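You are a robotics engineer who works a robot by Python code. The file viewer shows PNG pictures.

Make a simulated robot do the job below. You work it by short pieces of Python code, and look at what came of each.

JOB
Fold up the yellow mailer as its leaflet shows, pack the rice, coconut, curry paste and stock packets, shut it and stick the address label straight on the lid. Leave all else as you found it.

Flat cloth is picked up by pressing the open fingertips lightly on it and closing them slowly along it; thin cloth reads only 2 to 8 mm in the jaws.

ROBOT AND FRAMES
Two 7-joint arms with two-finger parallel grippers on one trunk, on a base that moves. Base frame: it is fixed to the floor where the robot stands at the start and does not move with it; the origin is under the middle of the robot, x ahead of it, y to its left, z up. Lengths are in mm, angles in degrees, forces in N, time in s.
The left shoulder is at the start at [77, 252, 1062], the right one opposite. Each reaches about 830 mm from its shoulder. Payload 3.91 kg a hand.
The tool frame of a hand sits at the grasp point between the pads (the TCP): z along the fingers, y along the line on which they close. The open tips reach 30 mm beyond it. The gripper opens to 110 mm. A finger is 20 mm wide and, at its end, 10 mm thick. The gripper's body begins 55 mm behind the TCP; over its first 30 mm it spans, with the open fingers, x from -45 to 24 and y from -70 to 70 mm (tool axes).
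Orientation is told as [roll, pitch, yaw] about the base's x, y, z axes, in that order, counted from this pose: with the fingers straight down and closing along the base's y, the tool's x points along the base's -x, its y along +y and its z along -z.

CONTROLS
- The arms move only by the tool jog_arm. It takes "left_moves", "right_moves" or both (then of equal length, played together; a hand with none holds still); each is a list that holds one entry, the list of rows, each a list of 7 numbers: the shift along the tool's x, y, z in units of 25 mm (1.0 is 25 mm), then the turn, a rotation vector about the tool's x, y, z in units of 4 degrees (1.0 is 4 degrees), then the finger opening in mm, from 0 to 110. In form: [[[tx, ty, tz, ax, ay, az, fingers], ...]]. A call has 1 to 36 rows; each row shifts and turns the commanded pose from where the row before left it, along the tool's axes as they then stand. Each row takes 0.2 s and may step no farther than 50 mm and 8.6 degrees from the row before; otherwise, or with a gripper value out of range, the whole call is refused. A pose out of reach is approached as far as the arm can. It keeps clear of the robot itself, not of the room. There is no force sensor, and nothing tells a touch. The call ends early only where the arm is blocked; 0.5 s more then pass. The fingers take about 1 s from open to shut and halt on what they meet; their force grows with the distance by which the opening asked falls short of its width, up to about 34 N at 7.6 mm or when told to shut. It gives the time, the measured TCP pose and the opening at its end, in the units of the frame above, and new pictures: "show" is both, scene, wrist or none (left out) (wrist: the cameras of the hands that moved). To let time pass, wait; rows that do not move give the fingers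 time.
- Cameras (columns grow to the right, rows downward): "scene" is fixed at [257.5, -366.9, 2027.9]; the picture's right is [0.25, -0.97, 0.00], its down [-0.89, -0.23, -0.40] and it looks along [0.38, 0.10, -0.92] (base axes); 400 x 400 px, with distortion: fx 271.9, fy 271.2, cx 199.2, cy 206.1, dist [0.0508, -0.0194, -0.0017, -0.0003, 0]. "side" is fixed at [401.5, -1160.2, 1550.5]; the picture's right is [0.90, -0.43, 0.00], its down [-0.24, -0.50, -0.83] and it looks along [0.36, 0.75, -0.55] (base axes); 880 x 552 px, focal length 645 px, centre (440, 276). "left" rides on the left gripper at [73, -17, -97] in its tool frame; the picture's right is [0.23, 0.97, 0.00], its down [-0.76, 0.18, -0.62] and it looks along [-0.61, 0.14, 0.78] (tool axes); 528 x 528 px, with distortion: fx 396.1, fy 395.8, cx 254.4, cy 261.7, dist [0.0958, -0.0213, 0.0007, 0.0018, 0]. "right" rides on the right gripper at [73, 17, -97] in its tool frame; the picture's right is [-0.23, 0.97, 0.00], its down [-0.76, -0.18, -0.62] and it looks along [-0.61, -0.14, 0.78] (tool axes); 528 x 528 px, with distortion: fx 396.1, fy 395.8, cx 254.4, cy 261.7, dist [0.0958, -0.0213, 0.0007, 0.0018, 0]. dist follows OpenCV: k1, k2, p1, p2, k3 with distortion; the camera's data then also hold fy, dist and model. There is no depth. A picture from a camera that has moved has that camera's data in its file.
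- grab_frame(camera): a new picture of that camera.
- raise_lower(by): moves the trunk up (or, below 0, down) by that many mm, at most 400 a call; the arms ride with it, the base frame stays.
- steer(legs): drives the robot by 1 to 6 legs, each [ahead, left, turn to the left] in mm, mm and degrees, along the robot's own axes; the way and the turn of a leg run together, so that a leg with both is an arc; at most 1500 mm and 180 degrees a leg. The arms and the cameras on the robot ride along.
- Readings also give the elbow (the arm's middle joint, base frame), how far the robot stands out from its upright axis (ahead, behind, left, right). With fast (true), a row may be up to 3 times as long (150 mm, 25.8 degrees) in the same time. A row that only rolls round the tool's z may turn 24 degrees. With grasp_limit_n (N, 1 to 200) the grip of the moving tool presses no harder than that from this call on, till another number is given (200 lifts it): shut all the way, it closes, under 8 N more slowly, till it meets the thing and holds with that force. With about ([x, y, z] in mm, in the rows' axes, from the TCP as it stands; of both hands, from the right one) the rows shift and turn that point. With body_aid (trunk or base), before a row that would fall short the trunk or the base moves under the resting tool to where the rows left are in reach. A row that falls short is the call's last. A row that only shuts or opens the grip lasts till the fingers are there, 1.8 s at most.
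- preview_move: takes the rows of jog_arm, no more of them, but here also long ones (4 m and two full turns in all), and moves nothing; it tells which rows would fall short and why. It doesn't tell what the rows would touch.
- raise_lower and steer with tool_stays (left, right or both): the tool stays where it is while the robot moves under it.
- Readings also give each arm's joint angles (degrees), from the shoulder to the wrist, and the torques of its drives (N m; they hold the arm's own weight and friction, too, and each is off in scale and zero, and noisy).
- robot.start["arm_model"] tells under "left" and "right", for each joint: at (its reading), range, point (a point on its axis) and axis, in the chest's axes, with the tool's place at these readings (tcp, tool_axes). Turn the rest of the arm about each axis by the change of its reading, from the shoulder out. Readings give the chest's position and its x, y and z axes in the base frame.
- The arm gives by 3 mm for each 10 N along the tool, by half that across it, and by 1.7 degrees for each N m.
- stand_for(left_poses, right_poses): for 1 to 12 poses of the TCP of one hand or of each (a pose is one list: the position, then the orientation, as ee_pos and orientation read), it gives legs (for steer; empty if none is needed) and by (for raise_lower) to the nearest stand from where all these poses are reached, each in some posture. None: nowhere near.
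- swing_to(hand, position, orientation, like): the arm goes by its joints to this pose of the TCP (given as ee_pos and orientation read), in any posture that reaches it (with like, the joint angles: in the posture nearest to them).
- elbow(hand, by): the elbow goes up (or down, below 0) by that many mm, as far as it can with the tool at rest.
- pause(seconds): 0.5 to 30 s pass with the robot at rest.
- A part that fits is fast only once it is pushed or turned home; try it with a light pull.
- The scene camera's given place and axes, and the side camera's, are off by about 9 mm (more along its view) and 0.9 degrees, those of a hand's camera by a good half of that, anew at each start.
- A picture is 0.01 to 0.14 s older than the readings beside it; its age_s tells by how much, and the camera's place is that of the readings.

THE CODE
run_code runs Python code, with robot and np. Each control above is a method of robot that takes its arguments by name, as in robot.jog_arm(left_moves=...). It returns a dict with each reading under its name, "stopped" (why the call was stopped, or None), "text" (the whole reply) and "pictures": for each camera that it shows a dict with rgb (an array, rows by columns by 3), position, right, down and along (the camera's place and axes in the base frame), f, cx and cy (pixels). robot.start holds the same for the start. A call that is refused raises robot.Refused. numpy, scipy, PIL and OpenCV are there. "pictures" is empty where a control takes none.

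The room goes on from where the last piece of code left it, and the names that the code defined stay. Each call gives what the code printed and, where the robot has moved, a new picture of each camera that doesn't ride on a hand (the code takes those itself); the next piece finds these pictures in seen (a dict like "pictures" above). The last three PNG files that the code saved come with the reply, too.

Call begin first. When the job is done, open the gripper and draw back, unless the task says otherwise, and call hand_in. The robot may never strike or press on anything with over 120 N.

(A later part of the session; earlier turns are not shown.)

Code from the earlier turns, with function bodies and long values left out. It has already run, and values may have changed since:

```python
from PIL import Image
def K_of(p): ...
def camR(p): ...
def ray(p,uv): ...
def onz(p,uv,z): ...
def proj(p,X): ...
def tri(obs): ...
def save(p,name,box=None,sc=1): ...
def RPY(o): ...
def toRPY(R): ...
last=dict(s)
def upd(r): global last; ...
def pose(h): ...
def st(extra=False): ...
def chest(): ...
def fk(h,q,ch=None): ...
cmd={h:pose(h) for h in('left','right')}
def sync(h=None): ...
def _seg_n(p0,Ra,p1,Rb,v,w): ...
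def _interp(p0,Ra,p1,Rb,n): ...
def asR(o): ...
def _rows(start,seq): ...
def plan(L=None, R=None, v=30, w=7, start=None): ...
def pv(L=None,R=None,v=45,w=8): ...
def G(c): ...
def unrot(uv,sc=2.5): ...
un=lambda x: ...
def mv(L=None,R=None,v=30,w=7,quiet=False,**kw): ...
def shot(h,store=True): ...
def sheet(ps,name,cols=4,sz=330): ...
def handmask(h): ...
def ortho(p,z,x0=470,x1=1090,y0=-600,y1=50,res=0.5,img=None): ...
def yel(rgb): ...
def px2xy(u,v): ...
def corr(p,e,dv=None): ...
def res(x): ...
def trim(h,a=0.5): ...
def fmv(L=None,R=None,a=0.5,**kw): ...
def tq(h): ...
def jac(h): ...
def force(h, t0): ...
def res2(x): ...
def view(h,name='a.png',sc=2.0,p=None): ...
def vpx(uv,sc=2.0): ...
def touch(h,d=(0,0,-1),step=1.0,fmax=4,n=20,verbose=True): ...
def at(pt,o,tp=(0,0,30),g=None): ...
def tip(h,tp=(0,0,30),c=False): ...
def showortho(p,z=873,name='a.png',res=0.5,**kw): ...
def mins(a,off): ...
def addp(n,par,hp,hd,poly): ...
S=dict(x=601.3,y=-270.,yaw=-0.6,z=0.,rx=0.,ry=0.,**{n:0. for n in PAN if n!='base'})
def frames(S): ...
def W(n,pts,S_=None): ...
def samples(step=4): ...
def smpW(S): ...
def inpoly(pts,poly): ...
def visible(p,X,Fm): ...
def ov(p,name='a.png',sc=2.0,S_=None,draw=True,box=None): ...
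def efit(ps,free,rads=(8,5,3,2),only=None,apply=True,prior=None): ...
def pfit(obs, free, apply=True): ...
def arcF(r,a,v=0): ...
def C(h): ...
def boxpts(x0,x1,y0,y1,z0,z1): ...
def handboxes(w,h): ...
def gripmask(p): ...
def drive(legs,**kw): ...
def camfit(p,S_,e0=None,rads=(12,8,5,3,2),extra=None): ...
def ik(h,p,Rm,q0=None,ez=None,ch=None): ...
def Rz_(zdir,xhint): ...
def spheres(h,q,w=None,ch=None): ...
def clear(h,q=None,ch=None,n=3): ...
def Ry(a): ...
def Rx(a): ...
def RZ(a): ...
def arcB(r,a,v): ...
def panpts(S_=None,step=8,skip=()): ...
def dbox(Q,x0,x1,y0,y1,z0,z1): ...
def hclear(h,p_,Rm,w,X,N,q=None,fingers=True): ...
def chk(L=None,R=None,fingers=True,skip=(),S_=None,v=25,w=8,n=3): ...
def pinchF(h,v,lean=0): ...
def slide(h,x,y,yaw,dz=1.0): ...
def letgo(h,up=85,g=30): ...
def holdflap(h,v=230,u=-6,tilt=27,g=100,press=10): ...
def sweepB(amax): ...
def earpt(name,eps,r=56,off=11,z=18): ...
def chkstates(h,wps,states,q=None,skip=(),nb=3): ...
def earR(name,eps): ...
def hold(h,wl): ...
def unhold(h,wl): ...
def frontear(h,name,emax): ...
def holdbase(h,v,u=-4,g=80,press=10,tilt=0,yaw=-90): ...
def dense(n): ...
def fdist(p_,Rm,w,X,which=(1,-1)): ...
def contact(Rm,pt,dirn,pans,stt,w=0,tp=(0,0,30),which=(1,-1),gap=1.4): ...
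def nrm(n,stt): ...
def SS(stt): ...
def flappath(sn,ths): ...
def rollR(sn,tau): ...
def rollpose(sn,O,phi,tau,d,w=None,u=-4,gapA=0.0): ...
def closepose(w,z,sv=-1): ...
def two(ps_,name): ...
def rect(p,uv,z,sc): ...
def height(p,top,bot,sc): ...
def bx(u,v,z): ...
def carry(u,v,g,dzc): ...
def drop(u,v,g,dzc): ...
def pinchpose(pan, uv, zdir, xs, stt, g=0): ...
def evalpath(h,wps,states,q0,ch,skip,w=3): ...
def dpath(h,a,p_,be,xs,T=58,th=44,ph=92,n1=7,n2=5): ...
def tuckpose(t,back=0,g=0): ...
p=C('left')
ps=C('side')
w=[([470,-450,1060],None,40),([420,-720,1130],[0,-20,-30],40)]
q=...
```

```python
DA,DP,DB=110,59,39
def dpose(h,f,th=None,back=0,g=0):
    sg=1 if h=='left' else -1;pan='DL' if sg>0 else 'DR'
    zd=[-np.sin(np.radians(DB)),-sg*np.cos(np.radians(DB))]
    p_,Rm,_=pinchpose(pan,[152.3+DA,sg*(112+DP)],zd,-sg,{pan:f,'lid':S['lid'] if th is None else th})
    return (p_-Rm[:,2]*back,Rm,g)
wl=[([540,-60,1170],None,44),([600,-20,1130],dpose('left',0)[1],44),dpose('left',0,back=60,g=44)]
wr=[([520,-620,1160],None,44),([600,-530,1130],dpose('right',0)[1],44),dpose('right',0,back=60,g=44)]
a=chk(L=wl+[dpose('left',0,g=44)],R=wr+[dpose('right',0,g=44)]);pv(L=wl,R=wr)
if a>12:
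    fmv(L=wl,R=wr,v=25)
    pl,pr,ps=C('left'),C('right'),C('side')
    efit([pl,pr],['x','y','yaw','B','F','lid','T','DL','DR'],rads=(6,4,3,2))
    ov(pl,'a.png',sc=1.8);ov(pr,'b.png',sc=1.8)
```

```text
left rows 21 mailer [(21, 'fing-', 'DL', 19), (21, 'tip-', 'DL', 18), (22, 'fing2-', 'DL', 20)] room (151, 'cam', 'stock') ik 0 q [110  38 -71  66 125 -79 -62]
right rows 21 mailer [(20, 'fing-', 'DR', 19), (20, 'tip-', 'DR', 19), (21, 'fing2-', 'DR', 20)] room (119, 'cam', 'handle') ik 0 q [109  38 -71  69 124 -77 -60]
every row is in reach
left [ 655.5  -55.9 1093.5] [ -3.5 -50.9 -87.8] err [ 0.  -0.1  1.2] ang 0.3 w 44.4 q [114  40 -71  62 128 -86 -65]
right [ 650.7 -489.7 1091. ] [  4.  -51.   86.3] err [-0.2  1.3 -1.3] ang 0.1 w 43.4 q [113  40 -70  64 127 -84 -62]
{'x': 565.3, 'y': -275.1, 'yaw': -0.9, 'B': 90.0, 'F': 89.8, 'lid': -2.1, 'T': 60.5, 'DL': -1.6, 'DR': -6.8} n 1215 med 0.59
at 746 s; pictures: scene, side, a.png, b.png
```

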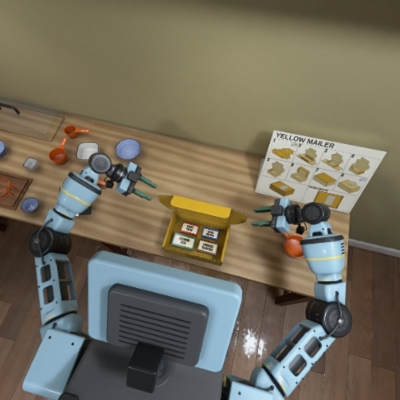

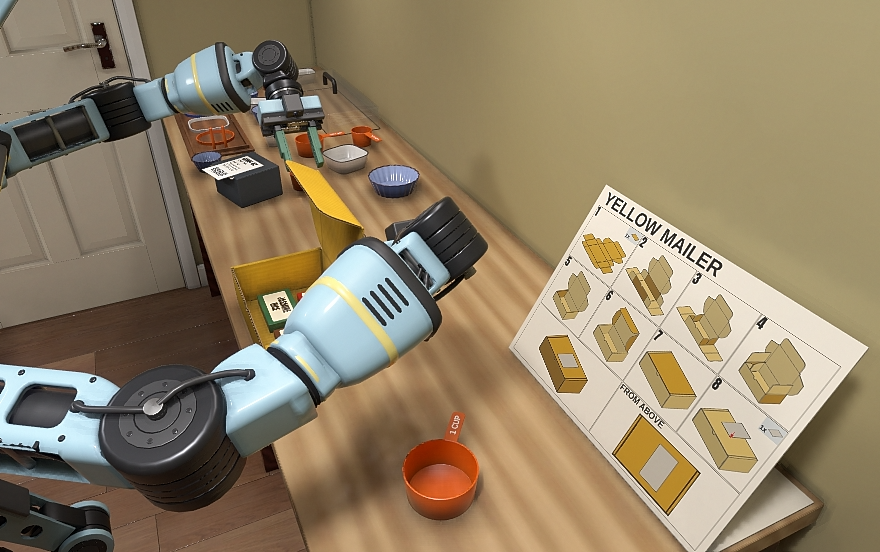

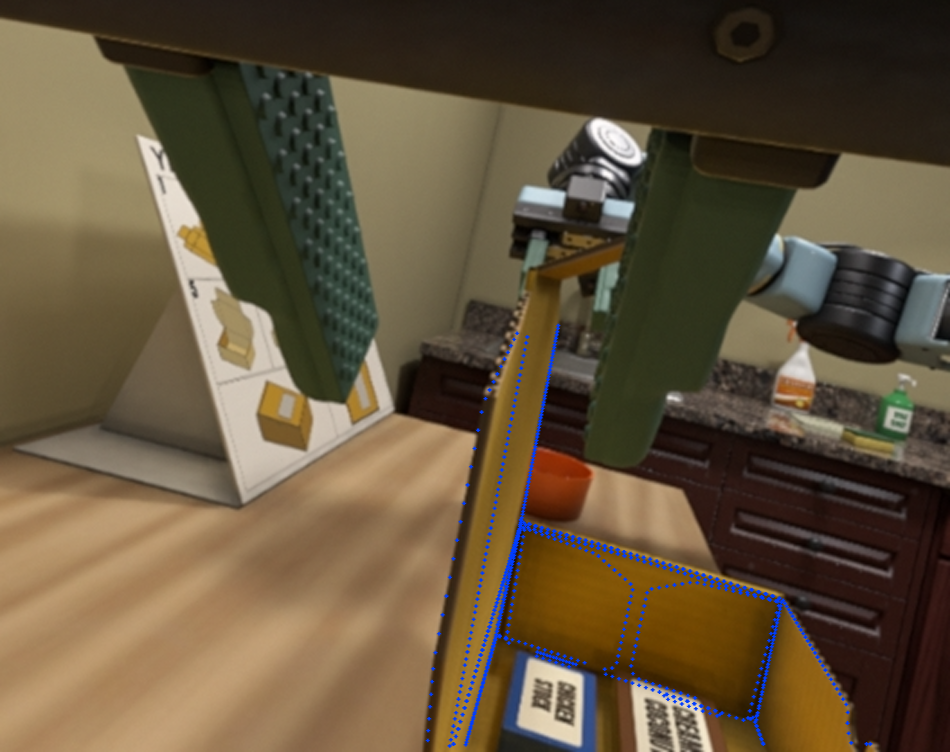

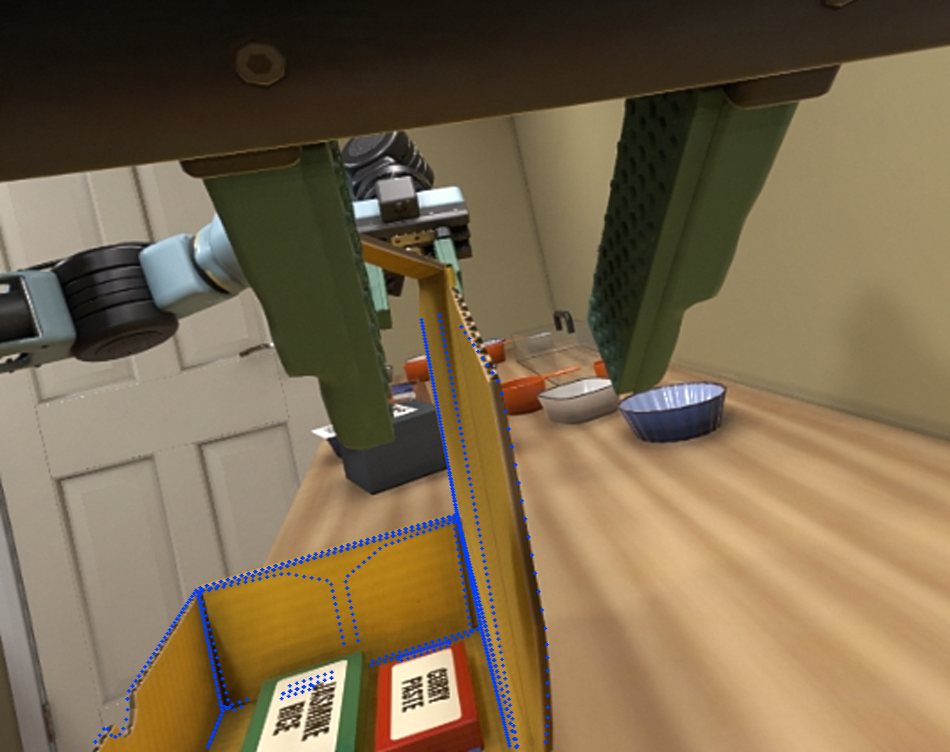

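```python
psc=C('scene')
S.update(y=-273,DL=0,DR=0)
efit([pl,pr,p,ps],['x','y','yaw','B','F','lid'],rads=(5,4,3,2),apply=False)
efit([pl,pr,p],['x','y','yaw','B','F','lid'],rads=(5,4,3,2),apply=False)
efit([pl],['x','y','yaw','lid'],rads=(5,4,3,2),apply=False)
efit([pr],['x','y','yaw','lid'],rads=(5,4,3,2),apply=False)
efit([p],['x','y','yaw','lid'],rads=(5,4,3,2),apply=False)
efit([psc],['x','y','yaw'],rads=(3,2),apply=False)
Image.fromarray(np.vstack([np.array(ov(pl,None,sc=3,box=(200,230,528,418))),np.array(ov(pr,None,sc=3,box=(0,230,328,418)))])).save('a.png')
```

```text
{'x': 565.4, 'y': -274.0, 'yaw': -0.8, 'B': 90.8, 'F': 89.8, 'lid': -3.9} n 1910 med 0.55
{'x': 565.4, 'y': -273.8, 'yaw': -0.8, 'B': 90.9, 'F': 89.8, 'lid': -3.6} n 1543 med 0.52
{'x': 564.7, 'y': -275.8, 'yaw': -0.7, 'lid': -3.8} n 601 med 0.56
{'x': 564.4, 'y': -274.4, 'yaw': -1.4, 'lid': -2.2} n 658 med 0.51
{'x': 566.4, 'y': -268.3, 'yaw': -0.8, 'lid': -1.4} n 351 med 0.46
{'x': 565.3, 'y': -272.0, 'yaw': 0.3} n 1136 med 0.43
at 746 s; pictures: a.png
```

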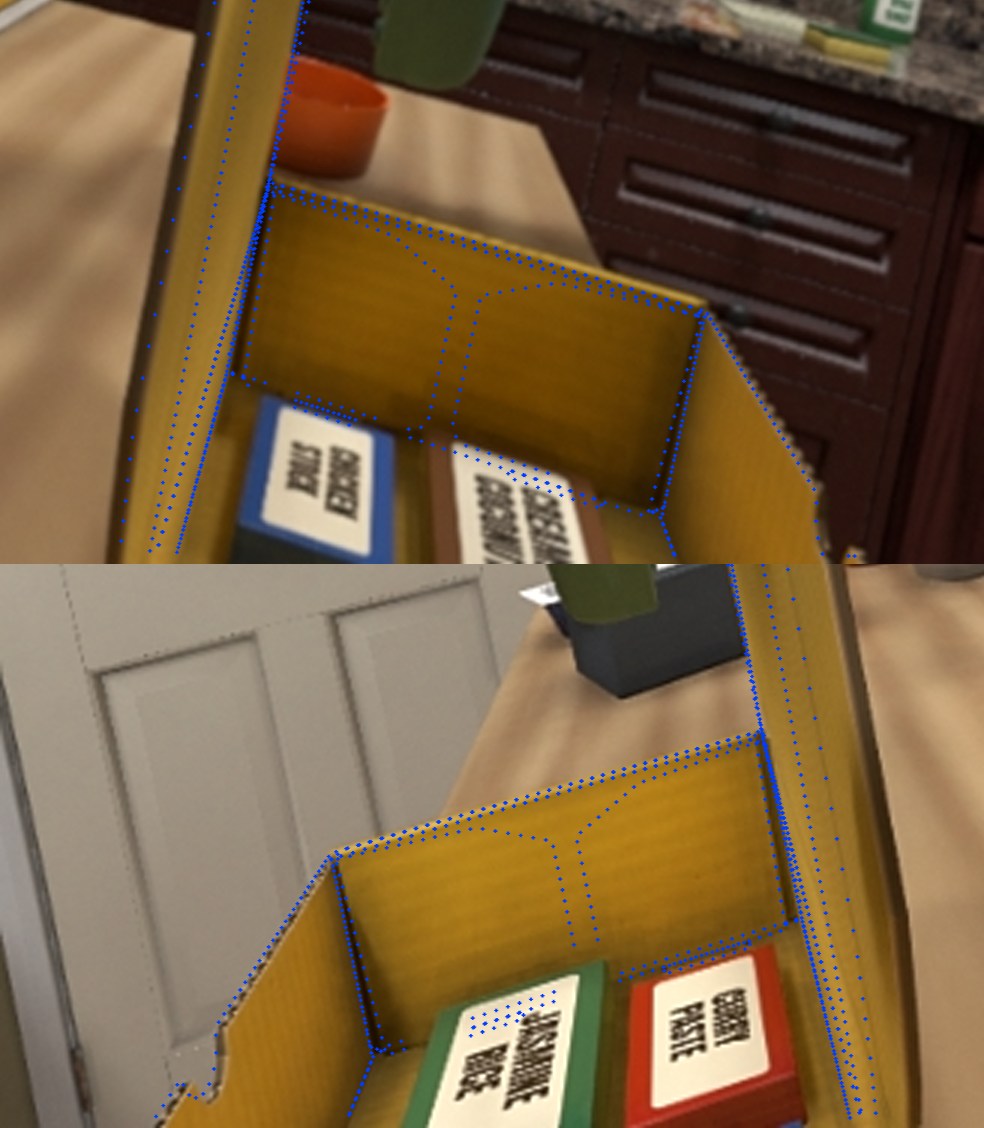

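```python
S.update(x=565.4,y=-273.3,yaw=-0.8,B=90.2,F=89.8,lid=-2.6,DL=-1,DR=-1)
fmv(L=dpose('left',-1,g=40),R=dpose('right',-1,g=40),v=12)
fs=np.linspace(-1,93,17)[1:];ths=np.linspace(S['lid'],44,9)[1:]
wl1=[dpose('left',f) for f in fs];wr1=[dpose('right',f) for f in fs]
wl2=[dpose('left',93,t) for t in ths];wr2=[dpose('right',93,t) for t in ths]
pv(L=wl1+wl2,R=wr1+wr2)
for h,w_,pan in(('left',wl1+wl2,'DL'),('right',wr1+wr2,'DR')):
    sts=[{'DL':f,'DR':f} for f in fs]+[{'DL':93,'DR':93,'lid':t} for t in ths]
    r=evalpath(h,w_,sts,last[h+'_joint angles'],chest(),pan);print(r[:3],r[3][15].round(),r[3][-1].round())
pl,pr=C('left'),C('right');ov(pl,'a.png',sc=1.5);ov(pr,'b.png',sc=1.5)
```

```text
left [ 651.1 -102.7 1054.2] [ -3.6 -50.9 -88.8] err [-1.4  0.8 -0.4] ang 0.3 w 39.9 q [110  38 -71  67 126 -79 -63]
right [ 646.8 -446.5 1054.1] [  3.9 -51.1  86.9] err [-0.9 -1.  -0.5] ang 0.3 w 39.7 q [109  38 -71  69 125 -78 -60]
every row is in reach
((14, 'body', 'T', 19), (61, 'wrist', 'table'), 0) [117.  33. -84. 117.  45. -91.  84.] [ 103.   30. -114.  129.  -29. -107.  107.]
((14, 'body', 'T', 19), (81, 'body', 'table'), 0) [117.  31. -84. 117.  45. -94.  85.] [ 105.   27. -116.  128.  -27. -111.  108.]
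at 748 s; pictures: scene, side, a.png, b.png
```

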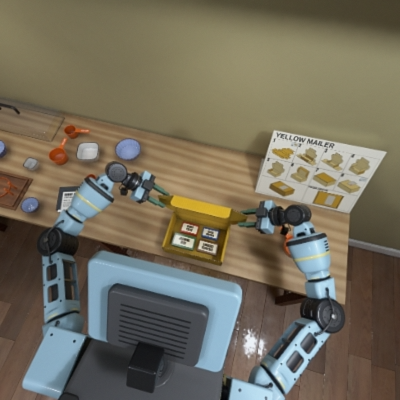

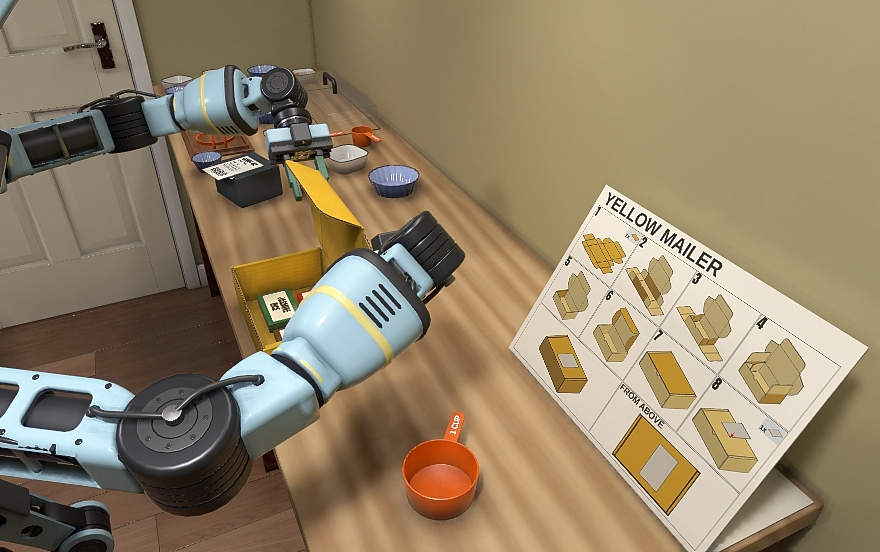

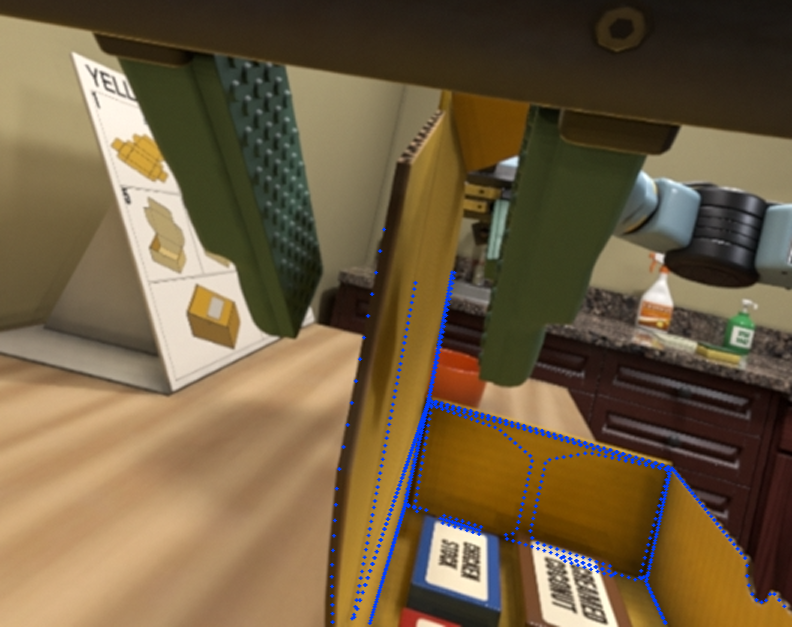

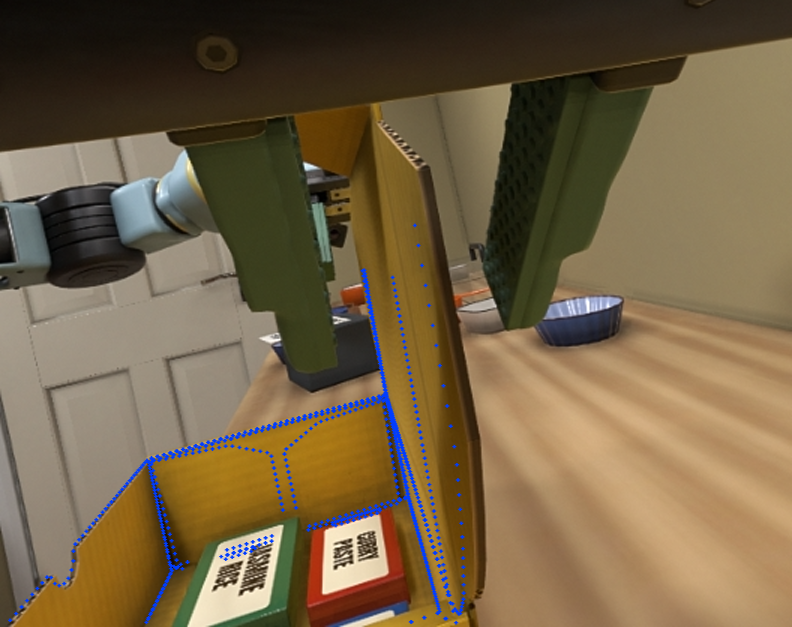

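```python
mv(L=(None,None,0),R=(None,None,0),quiet=True);upd(robot.pause(seconds=0.6));print(last['left_gripper_width'],last['right_gripper_width'])
r=mv(L=wl1[:8],R=wr1[:8],v=12,w=4)
S.update(DL=fs[7],DR=fs[7])
el=np.linalg.norm(pose('left')[0]-cmd['left'][0]);er=np.linalg.norm(pose('right')[0]-cmd['right'][0])
if not r.get('bad') and max(el,er)<4:
    mv(L=wl1[8:],R=wr1[8:],v=12,w=4);S.update(DL=93,DR=93)
pl,pr=C('left'),C('right');ov(pl,'a.png',sc=1.8);ov(pr,'b.png',sc=1.8)
ps=C('side');ov(ps,'c.png',sc=3,box=(200,80,420,400))
```

```text
2.0 2.1
left [ 610.9 -120.5 1057.1] [ -2.6 -49.4 -42.7] err [2.1 0.4 0.7] ang 0.2 w 2.0 q [118  54 -86 111  82 -47  18]
right [ 605.9 -427.2 1056.9] [  2.5 -49.4  41.5] err [ 1.4 -0.4  0.5] ang 0.3 w 2.1 q [117  53 -85 112  78 -48  22]
left [ 593.7 -163.  1057.4] [  0.  -48.4   2.2] err [2.  1.7 0.3] ang 0.2 w 2.0 q [122  33 -89 118  48 -88  87]
right [ 589.2 -383.  1058.9] [  0.  -48.8  -3.4] err [ 0.5 -0.5  1.8] ang 0.5 w 2.1 q [120  32 -87 117  46 -91  88]
at 756 s; pictures: scene, side, a.png, b.png, c.png
```

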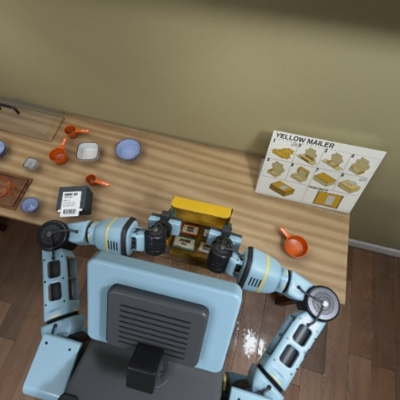

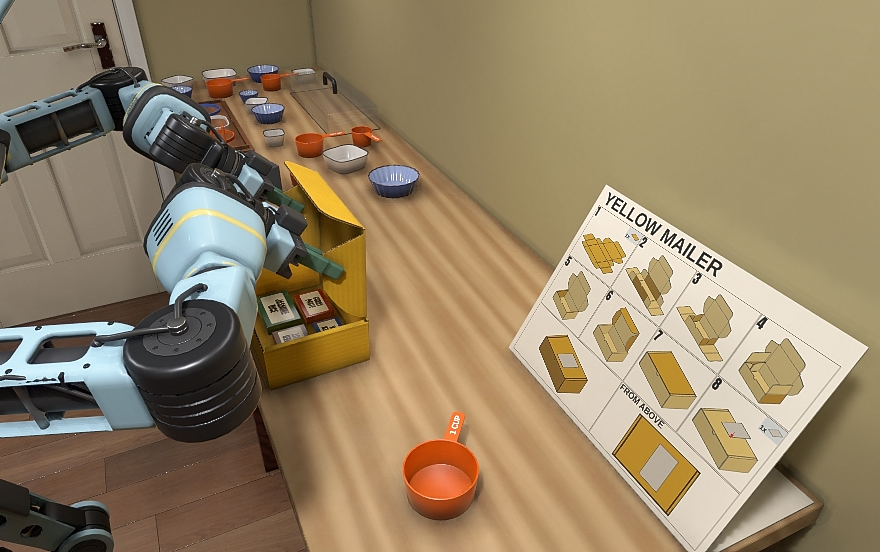

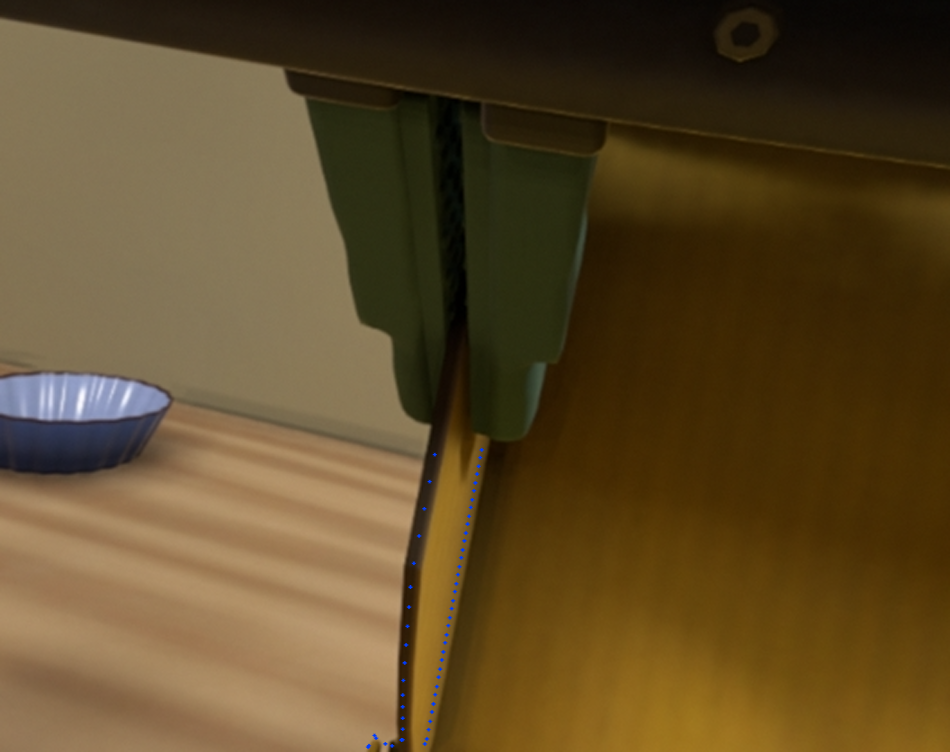

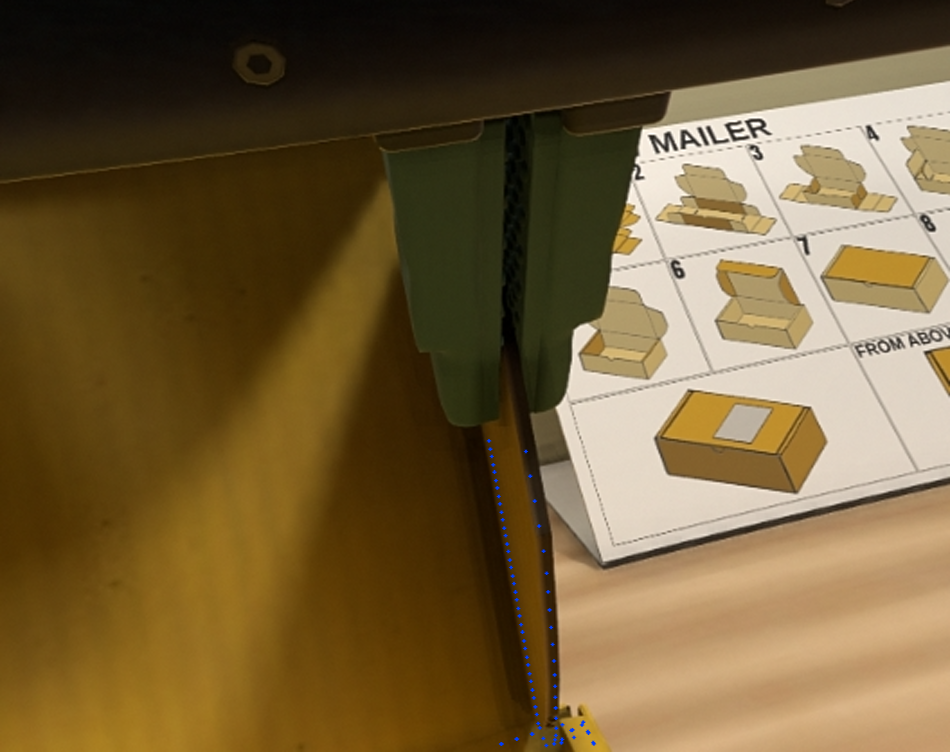

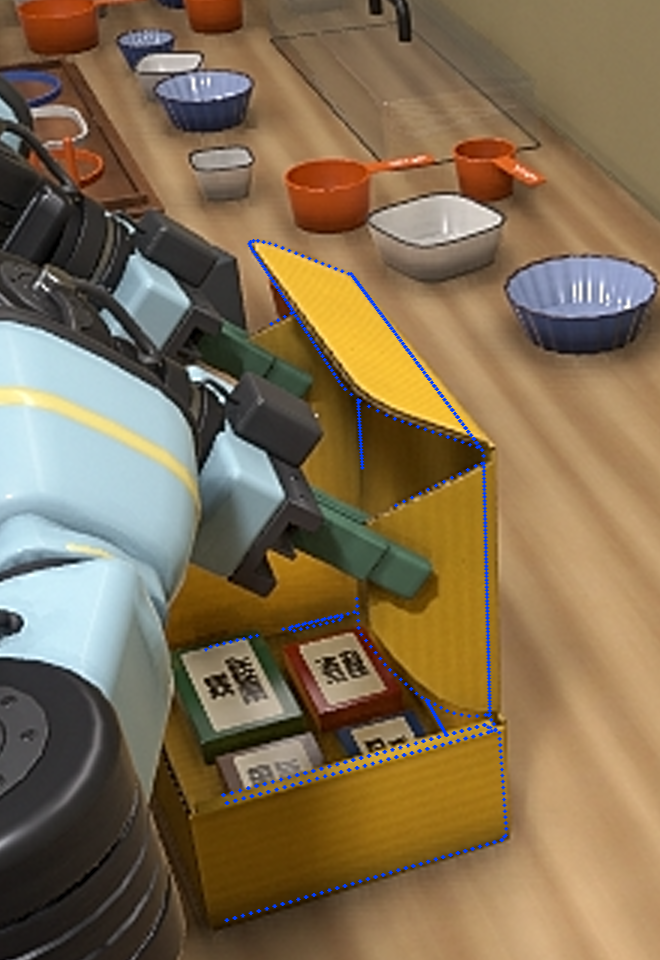

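```python
mv(L=wl2[:4],R=wr2[:4],v=7,w=3);S['lid']=ths[3]
pl,pr=C('left'),C('right');ov(pl,'a.png',sc=1.8,draw=False);ov(pr,'b.png',sc=1.8,draw=False)
ps=C('side');ov(ps,'c.png',sc=3,box=(200,80,420,400))
```

```text
left [ 552.5 -163.1 1027.7] [ -3.5 -71.6   4.8] err [0.8 1.1 1.3] ang 0.6 w 2.0 q [ 117   34 -103  132   12  -97  104]
right [ 549.  -383.2 1028.9] [  3.5 -72.   -6.3] err [ 0.4 -1.2  2.5] ang 0.6 w 2.1 q [ 115   32 -101  132   12 -100  103]
at 758 s; pictures: scene, side, a.png, b.png, c.png
```

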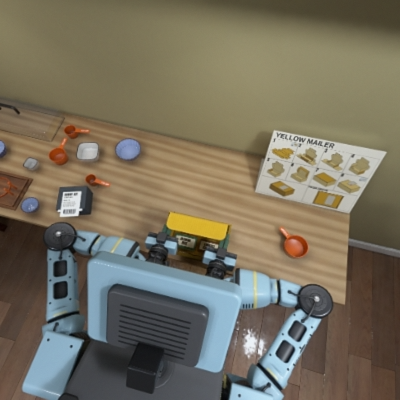

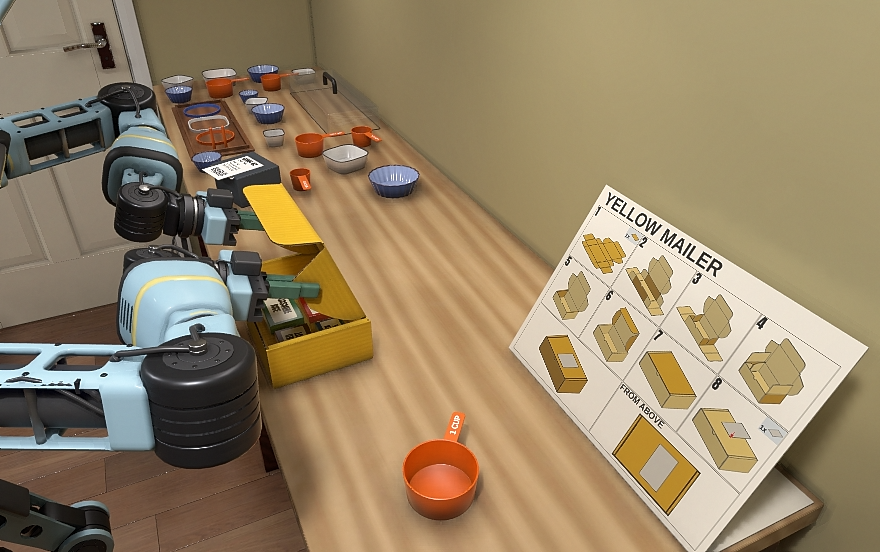

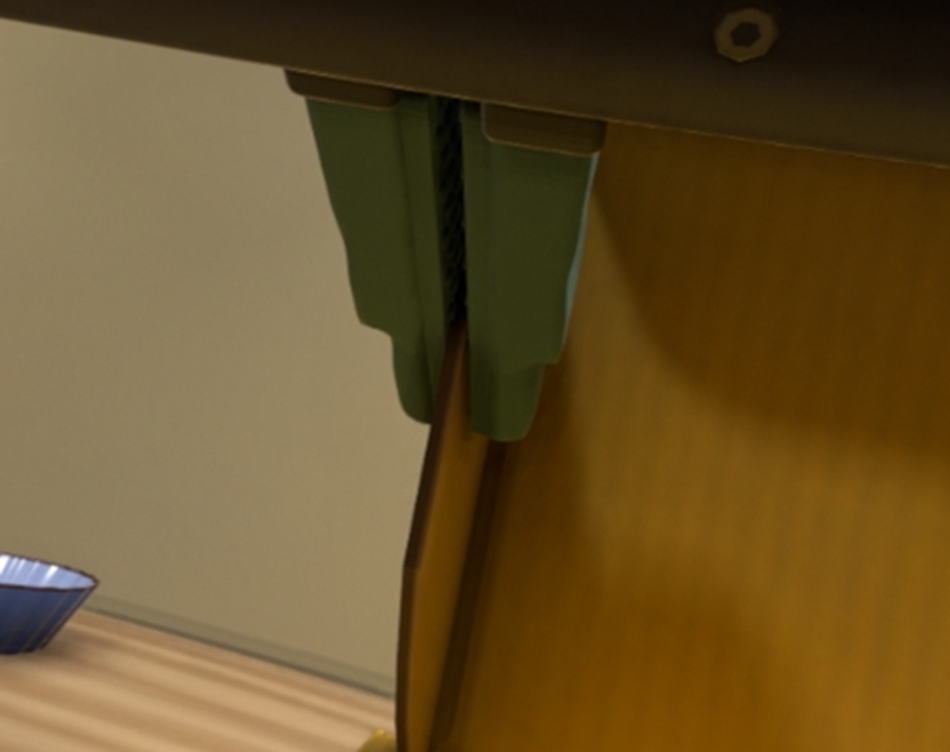

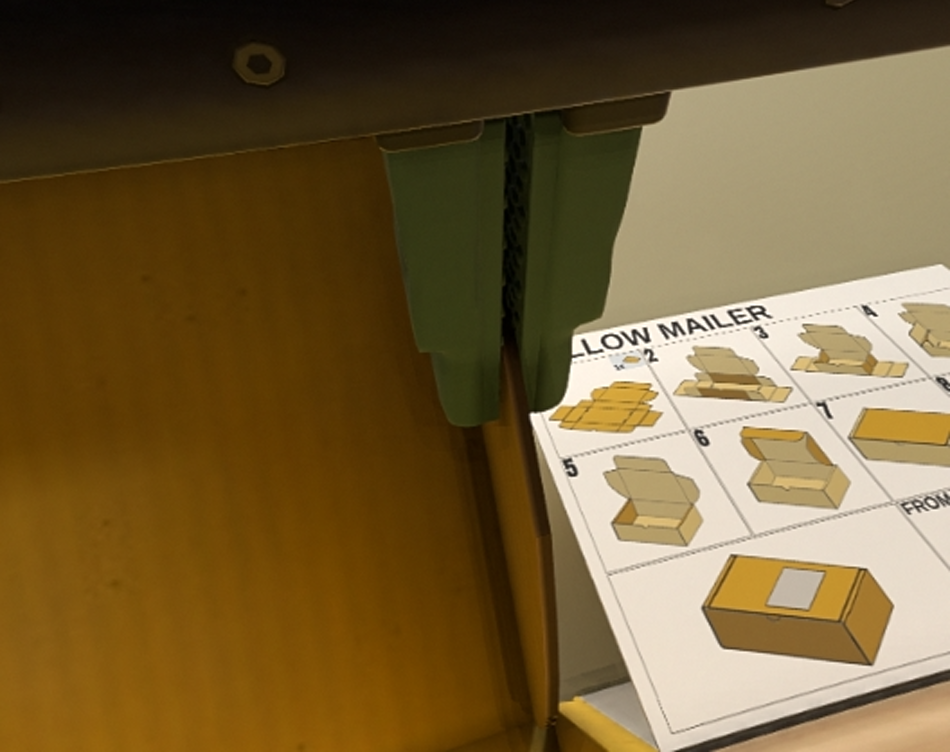

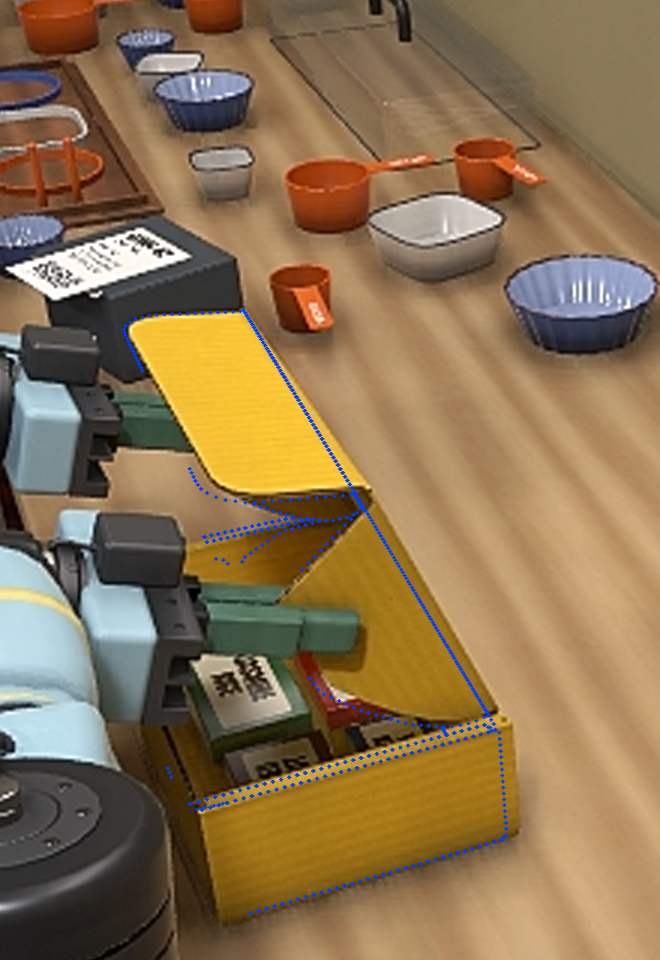

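```python
r=mv(L=wl2[4:6],R=wr2[4:6],v=7,w=3);S['lid']=ths[5]
el=np.linalg.norm(pose('left')[0]-cmd['left'][0]);er=np.linalg.norm(pose('right')[0]-cmd['right'][0])
if not r.get('bad') and max(el,er)<4.5:
    mv(L=wl2[6:],R=wr2[6:],v=7,w=3);S['lid']=44
pl,pr=C('left'),C('right');ov(pl,'a.png',sc=1.8,draw=False);ov(pr,'b.png',sc=1.8,draw=False)
ps=C('side');ov(ps,'c.png',sc=3,box=(200,80,420,400))
```

```text
left [ 538.1 -163.3 1007.7] [-13.5 -83.3  14.9] err [1.  0.7 2. ] ang 0.2 w 2.0 q [ 113   32 -110  133   -8 -103  108]
right [ 534.5 -382.2 1008.8] [ 14.8 -83.6 -17.4] err [ 0.4 -0.4  3.1] ang 0.7 w 2.1 q [ 113   29 -110  132   -7 -106  108]
left [ 527.3 -164.4  984.5] [-158.8  -84.3  159.9] err [ 0.3 -0.6  2. ] ang 0.4 w 2.0 q [ 106   30 -117  129  -28 -108  109]
right [ 524.9 -383.3  985.8] [ 161.4  -84.  -163.8] err [ 0.9 -1.7  3.3] ang 0.8 w 2.1 q [ 106   27 -117  128  -27 -111  109]
at 761 s; pictures: scene, side, a.png, b.png, c.png
```

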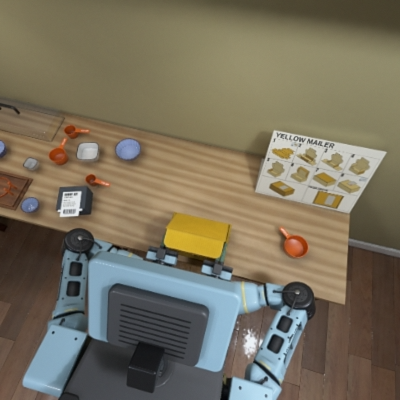

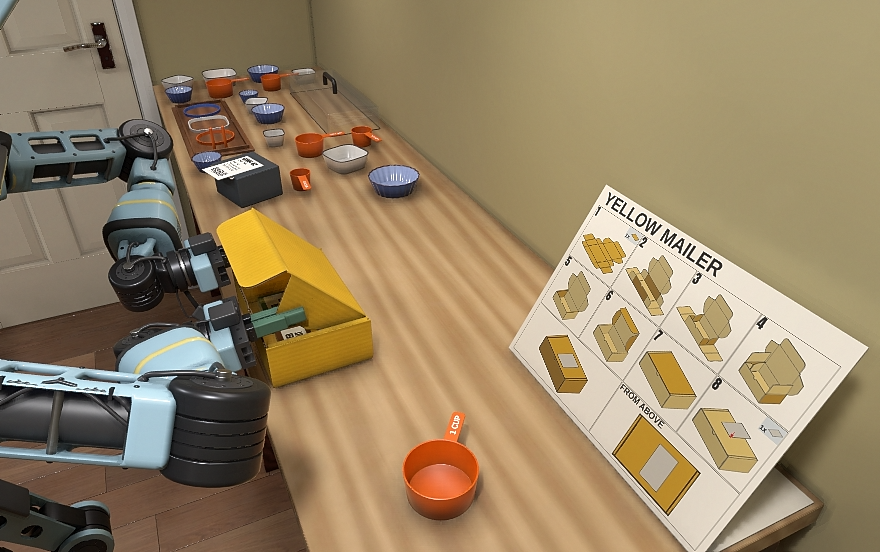

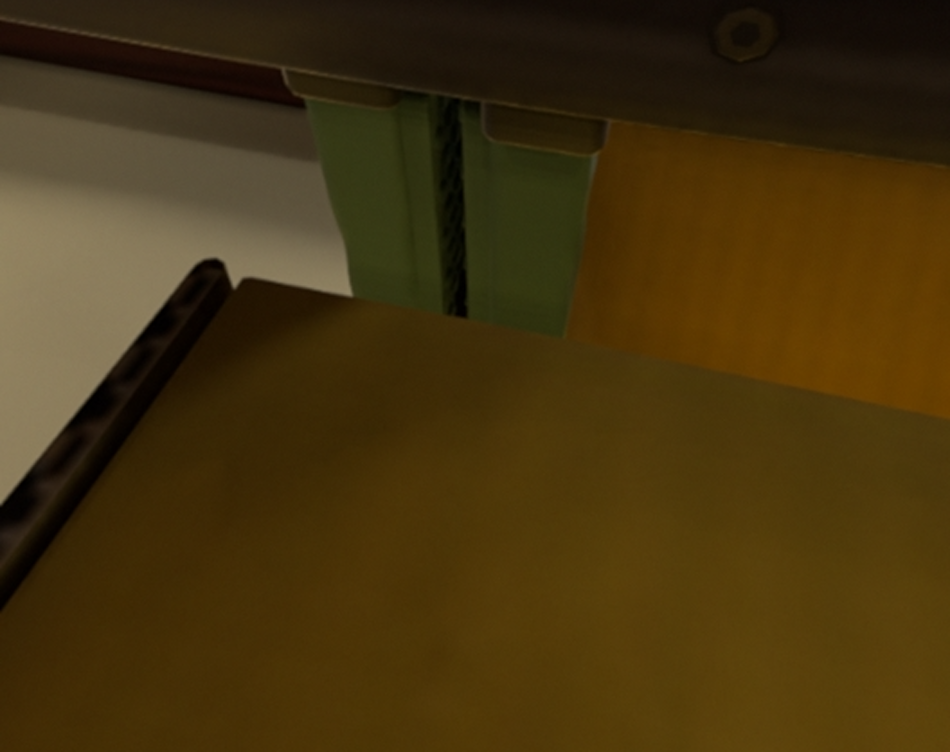

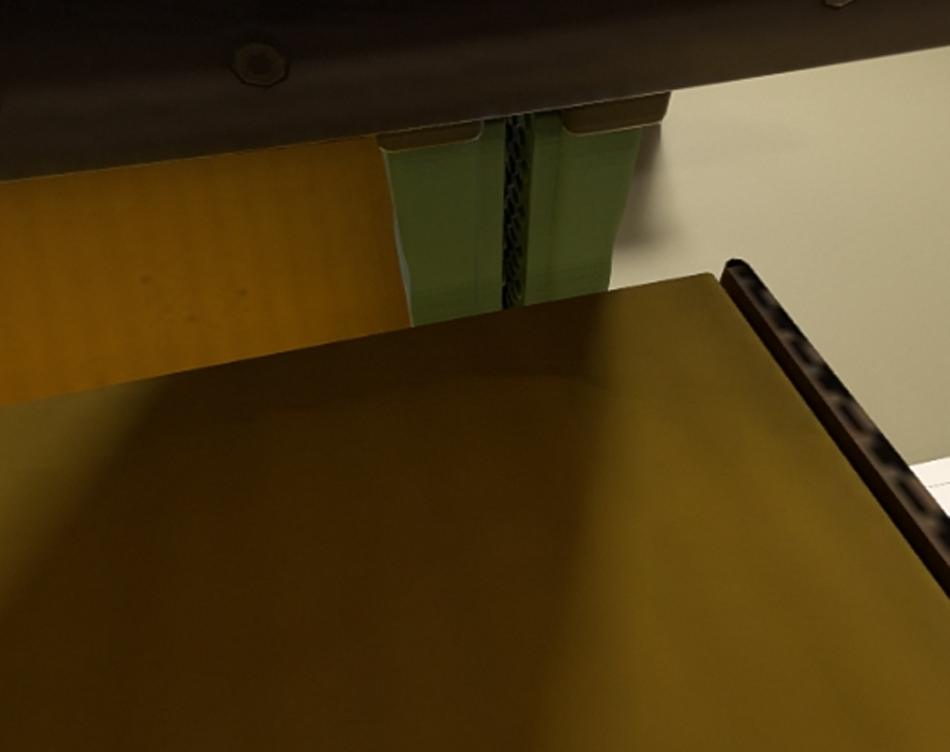

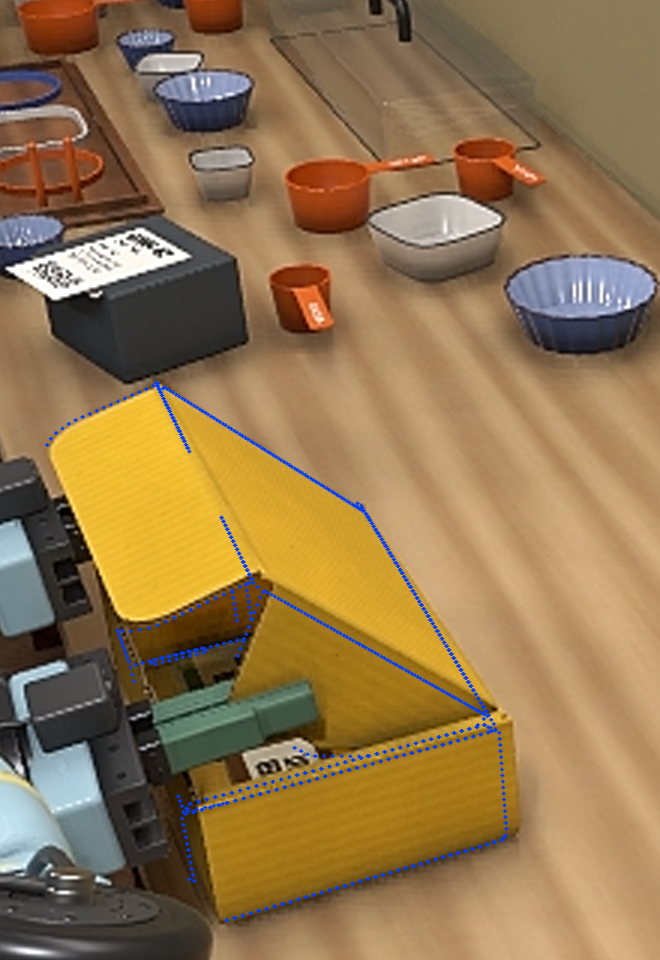

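```python
mv(L=(None,None,20),R=(None,None,20));upd(robot.pause(seconds=1.0))
ps=C('side');efit([ps],['x','y','yaw','lid','T'],rads=(6,4,3,2),apply=False);ov(ps,'c.png',sc=3,box=(200,160,420,400))
```

```text
left [ 527.1 -161.8  984.6] [-155.7  -84.7  156.7] err [0.1 2.  2.1] ang 0.6 w 20.2 q [ 106   30 -117  129  -28 -108  109]
right [ 524.9 -383.1  986.2] [ 156.5  -84.4 -159.3] err [ 0.9 -1.5  3.7] ang 0.3 w 20.1 q [ 106   27 -116  128  -26 -111  109]
{'x': 566.0, 'y': -275.4, 'yaw': 1.5, 'lid': 46.7, 'T': 54.8} n 515 med 0.49
at 762 s; pictures: scene, side, c.png
```

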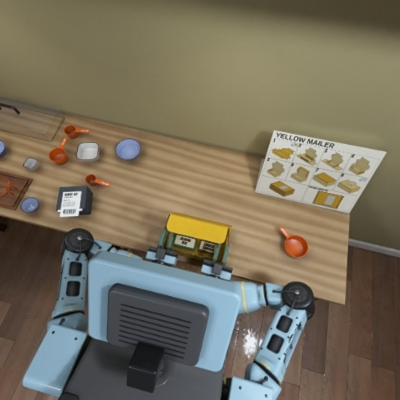

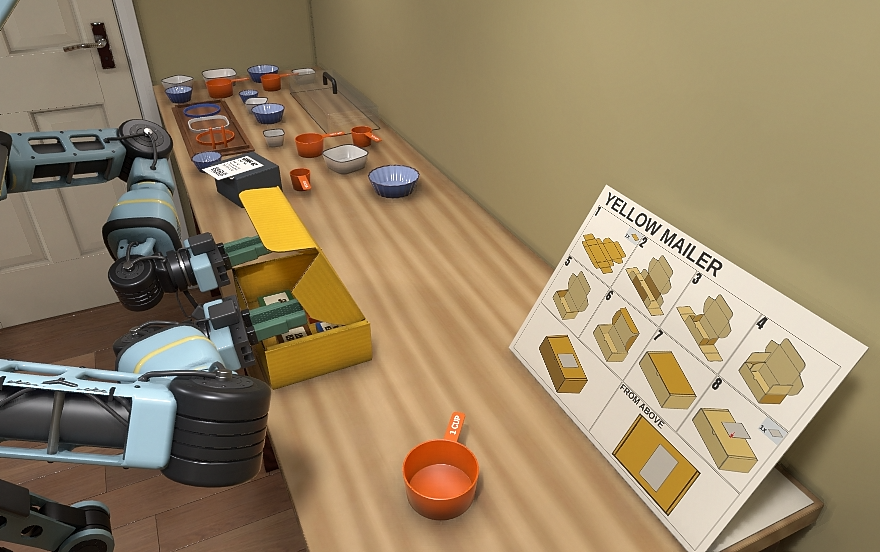

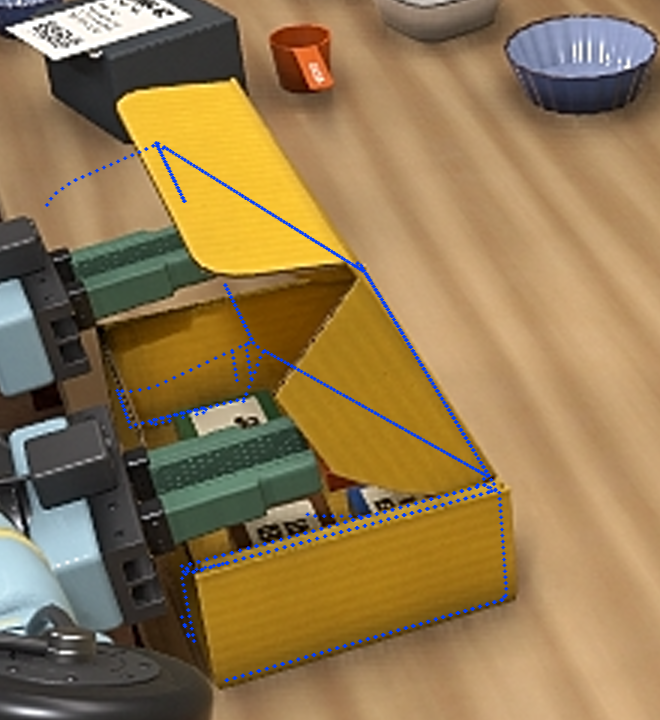

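```python
drive([[-90,0,0]])
S.update(lid=23,DL=88,DR=88,x=567,y=-274,yaw=0.5)
wl=[(cmd['left'][0]+[-5,10,70],[0,-60,-10],90)];wr=[(cmd['right'][0]+[-5,-10,70],[0,-60,10],90)]
if chk(L=wl,R=wr)>15: fmv(L=wl,R=wr,v=15)
pl,pr,ps=C('left'),C('right'),C('side')
efit([pl,pr,ps],['x','y','yaw','lid','T','DL','DR'],rads=(12,8,6,4,3,2))
ov(pl,'a.png',sc=1.8);ov(pr,'b.png',sc=1.8);ov(ps,'c.png',sc=3,box=(200,160,420,400))
```

```text
None [-52.8, -273.8, -0.4]
left rows 5 mailer [(47, 'tip-', 'F', 0), (56, 'tip+', 'OL', 0), (59, 'fing-', 'F', 0)] room (224, 'body', 'rice') ik 0 q [124  43 -96 139  32 -84  92]
right rows 5 mailer [(50, 'tip+', 'F', 0), (59, 'tip-', 'OR', 0), (63, 'fing+', 'F', 0)] room (270, 'upper', 'cup') ik 0 q [123  42 -95 139  33 -85  92]
left [ 432.7 -152.2 1052.4] [  0.3 -60.  -10.5] err [ 0.1  1.1 -0.9] ang 0.3 w 90.0 q [124  44 -96 139  32 -83  91]
right [ 429.7 -392.4 1053.9] [  0.3 -59.9   9.9] err [ 0.4  0.9 -1.5] ang 0.2 w 89.5 q [119  42 -91 139  32 -86  89]
{'x': 567.0, 'y': -277.1, 'yaw': 0.4, 'lid': 23.1, 'T': 60.4, 'DL': 80.5, 'DR': 89.8} n 1844 med 0.53
at 765 s; pictures: scene, side, a.png, b.png, c.png
```

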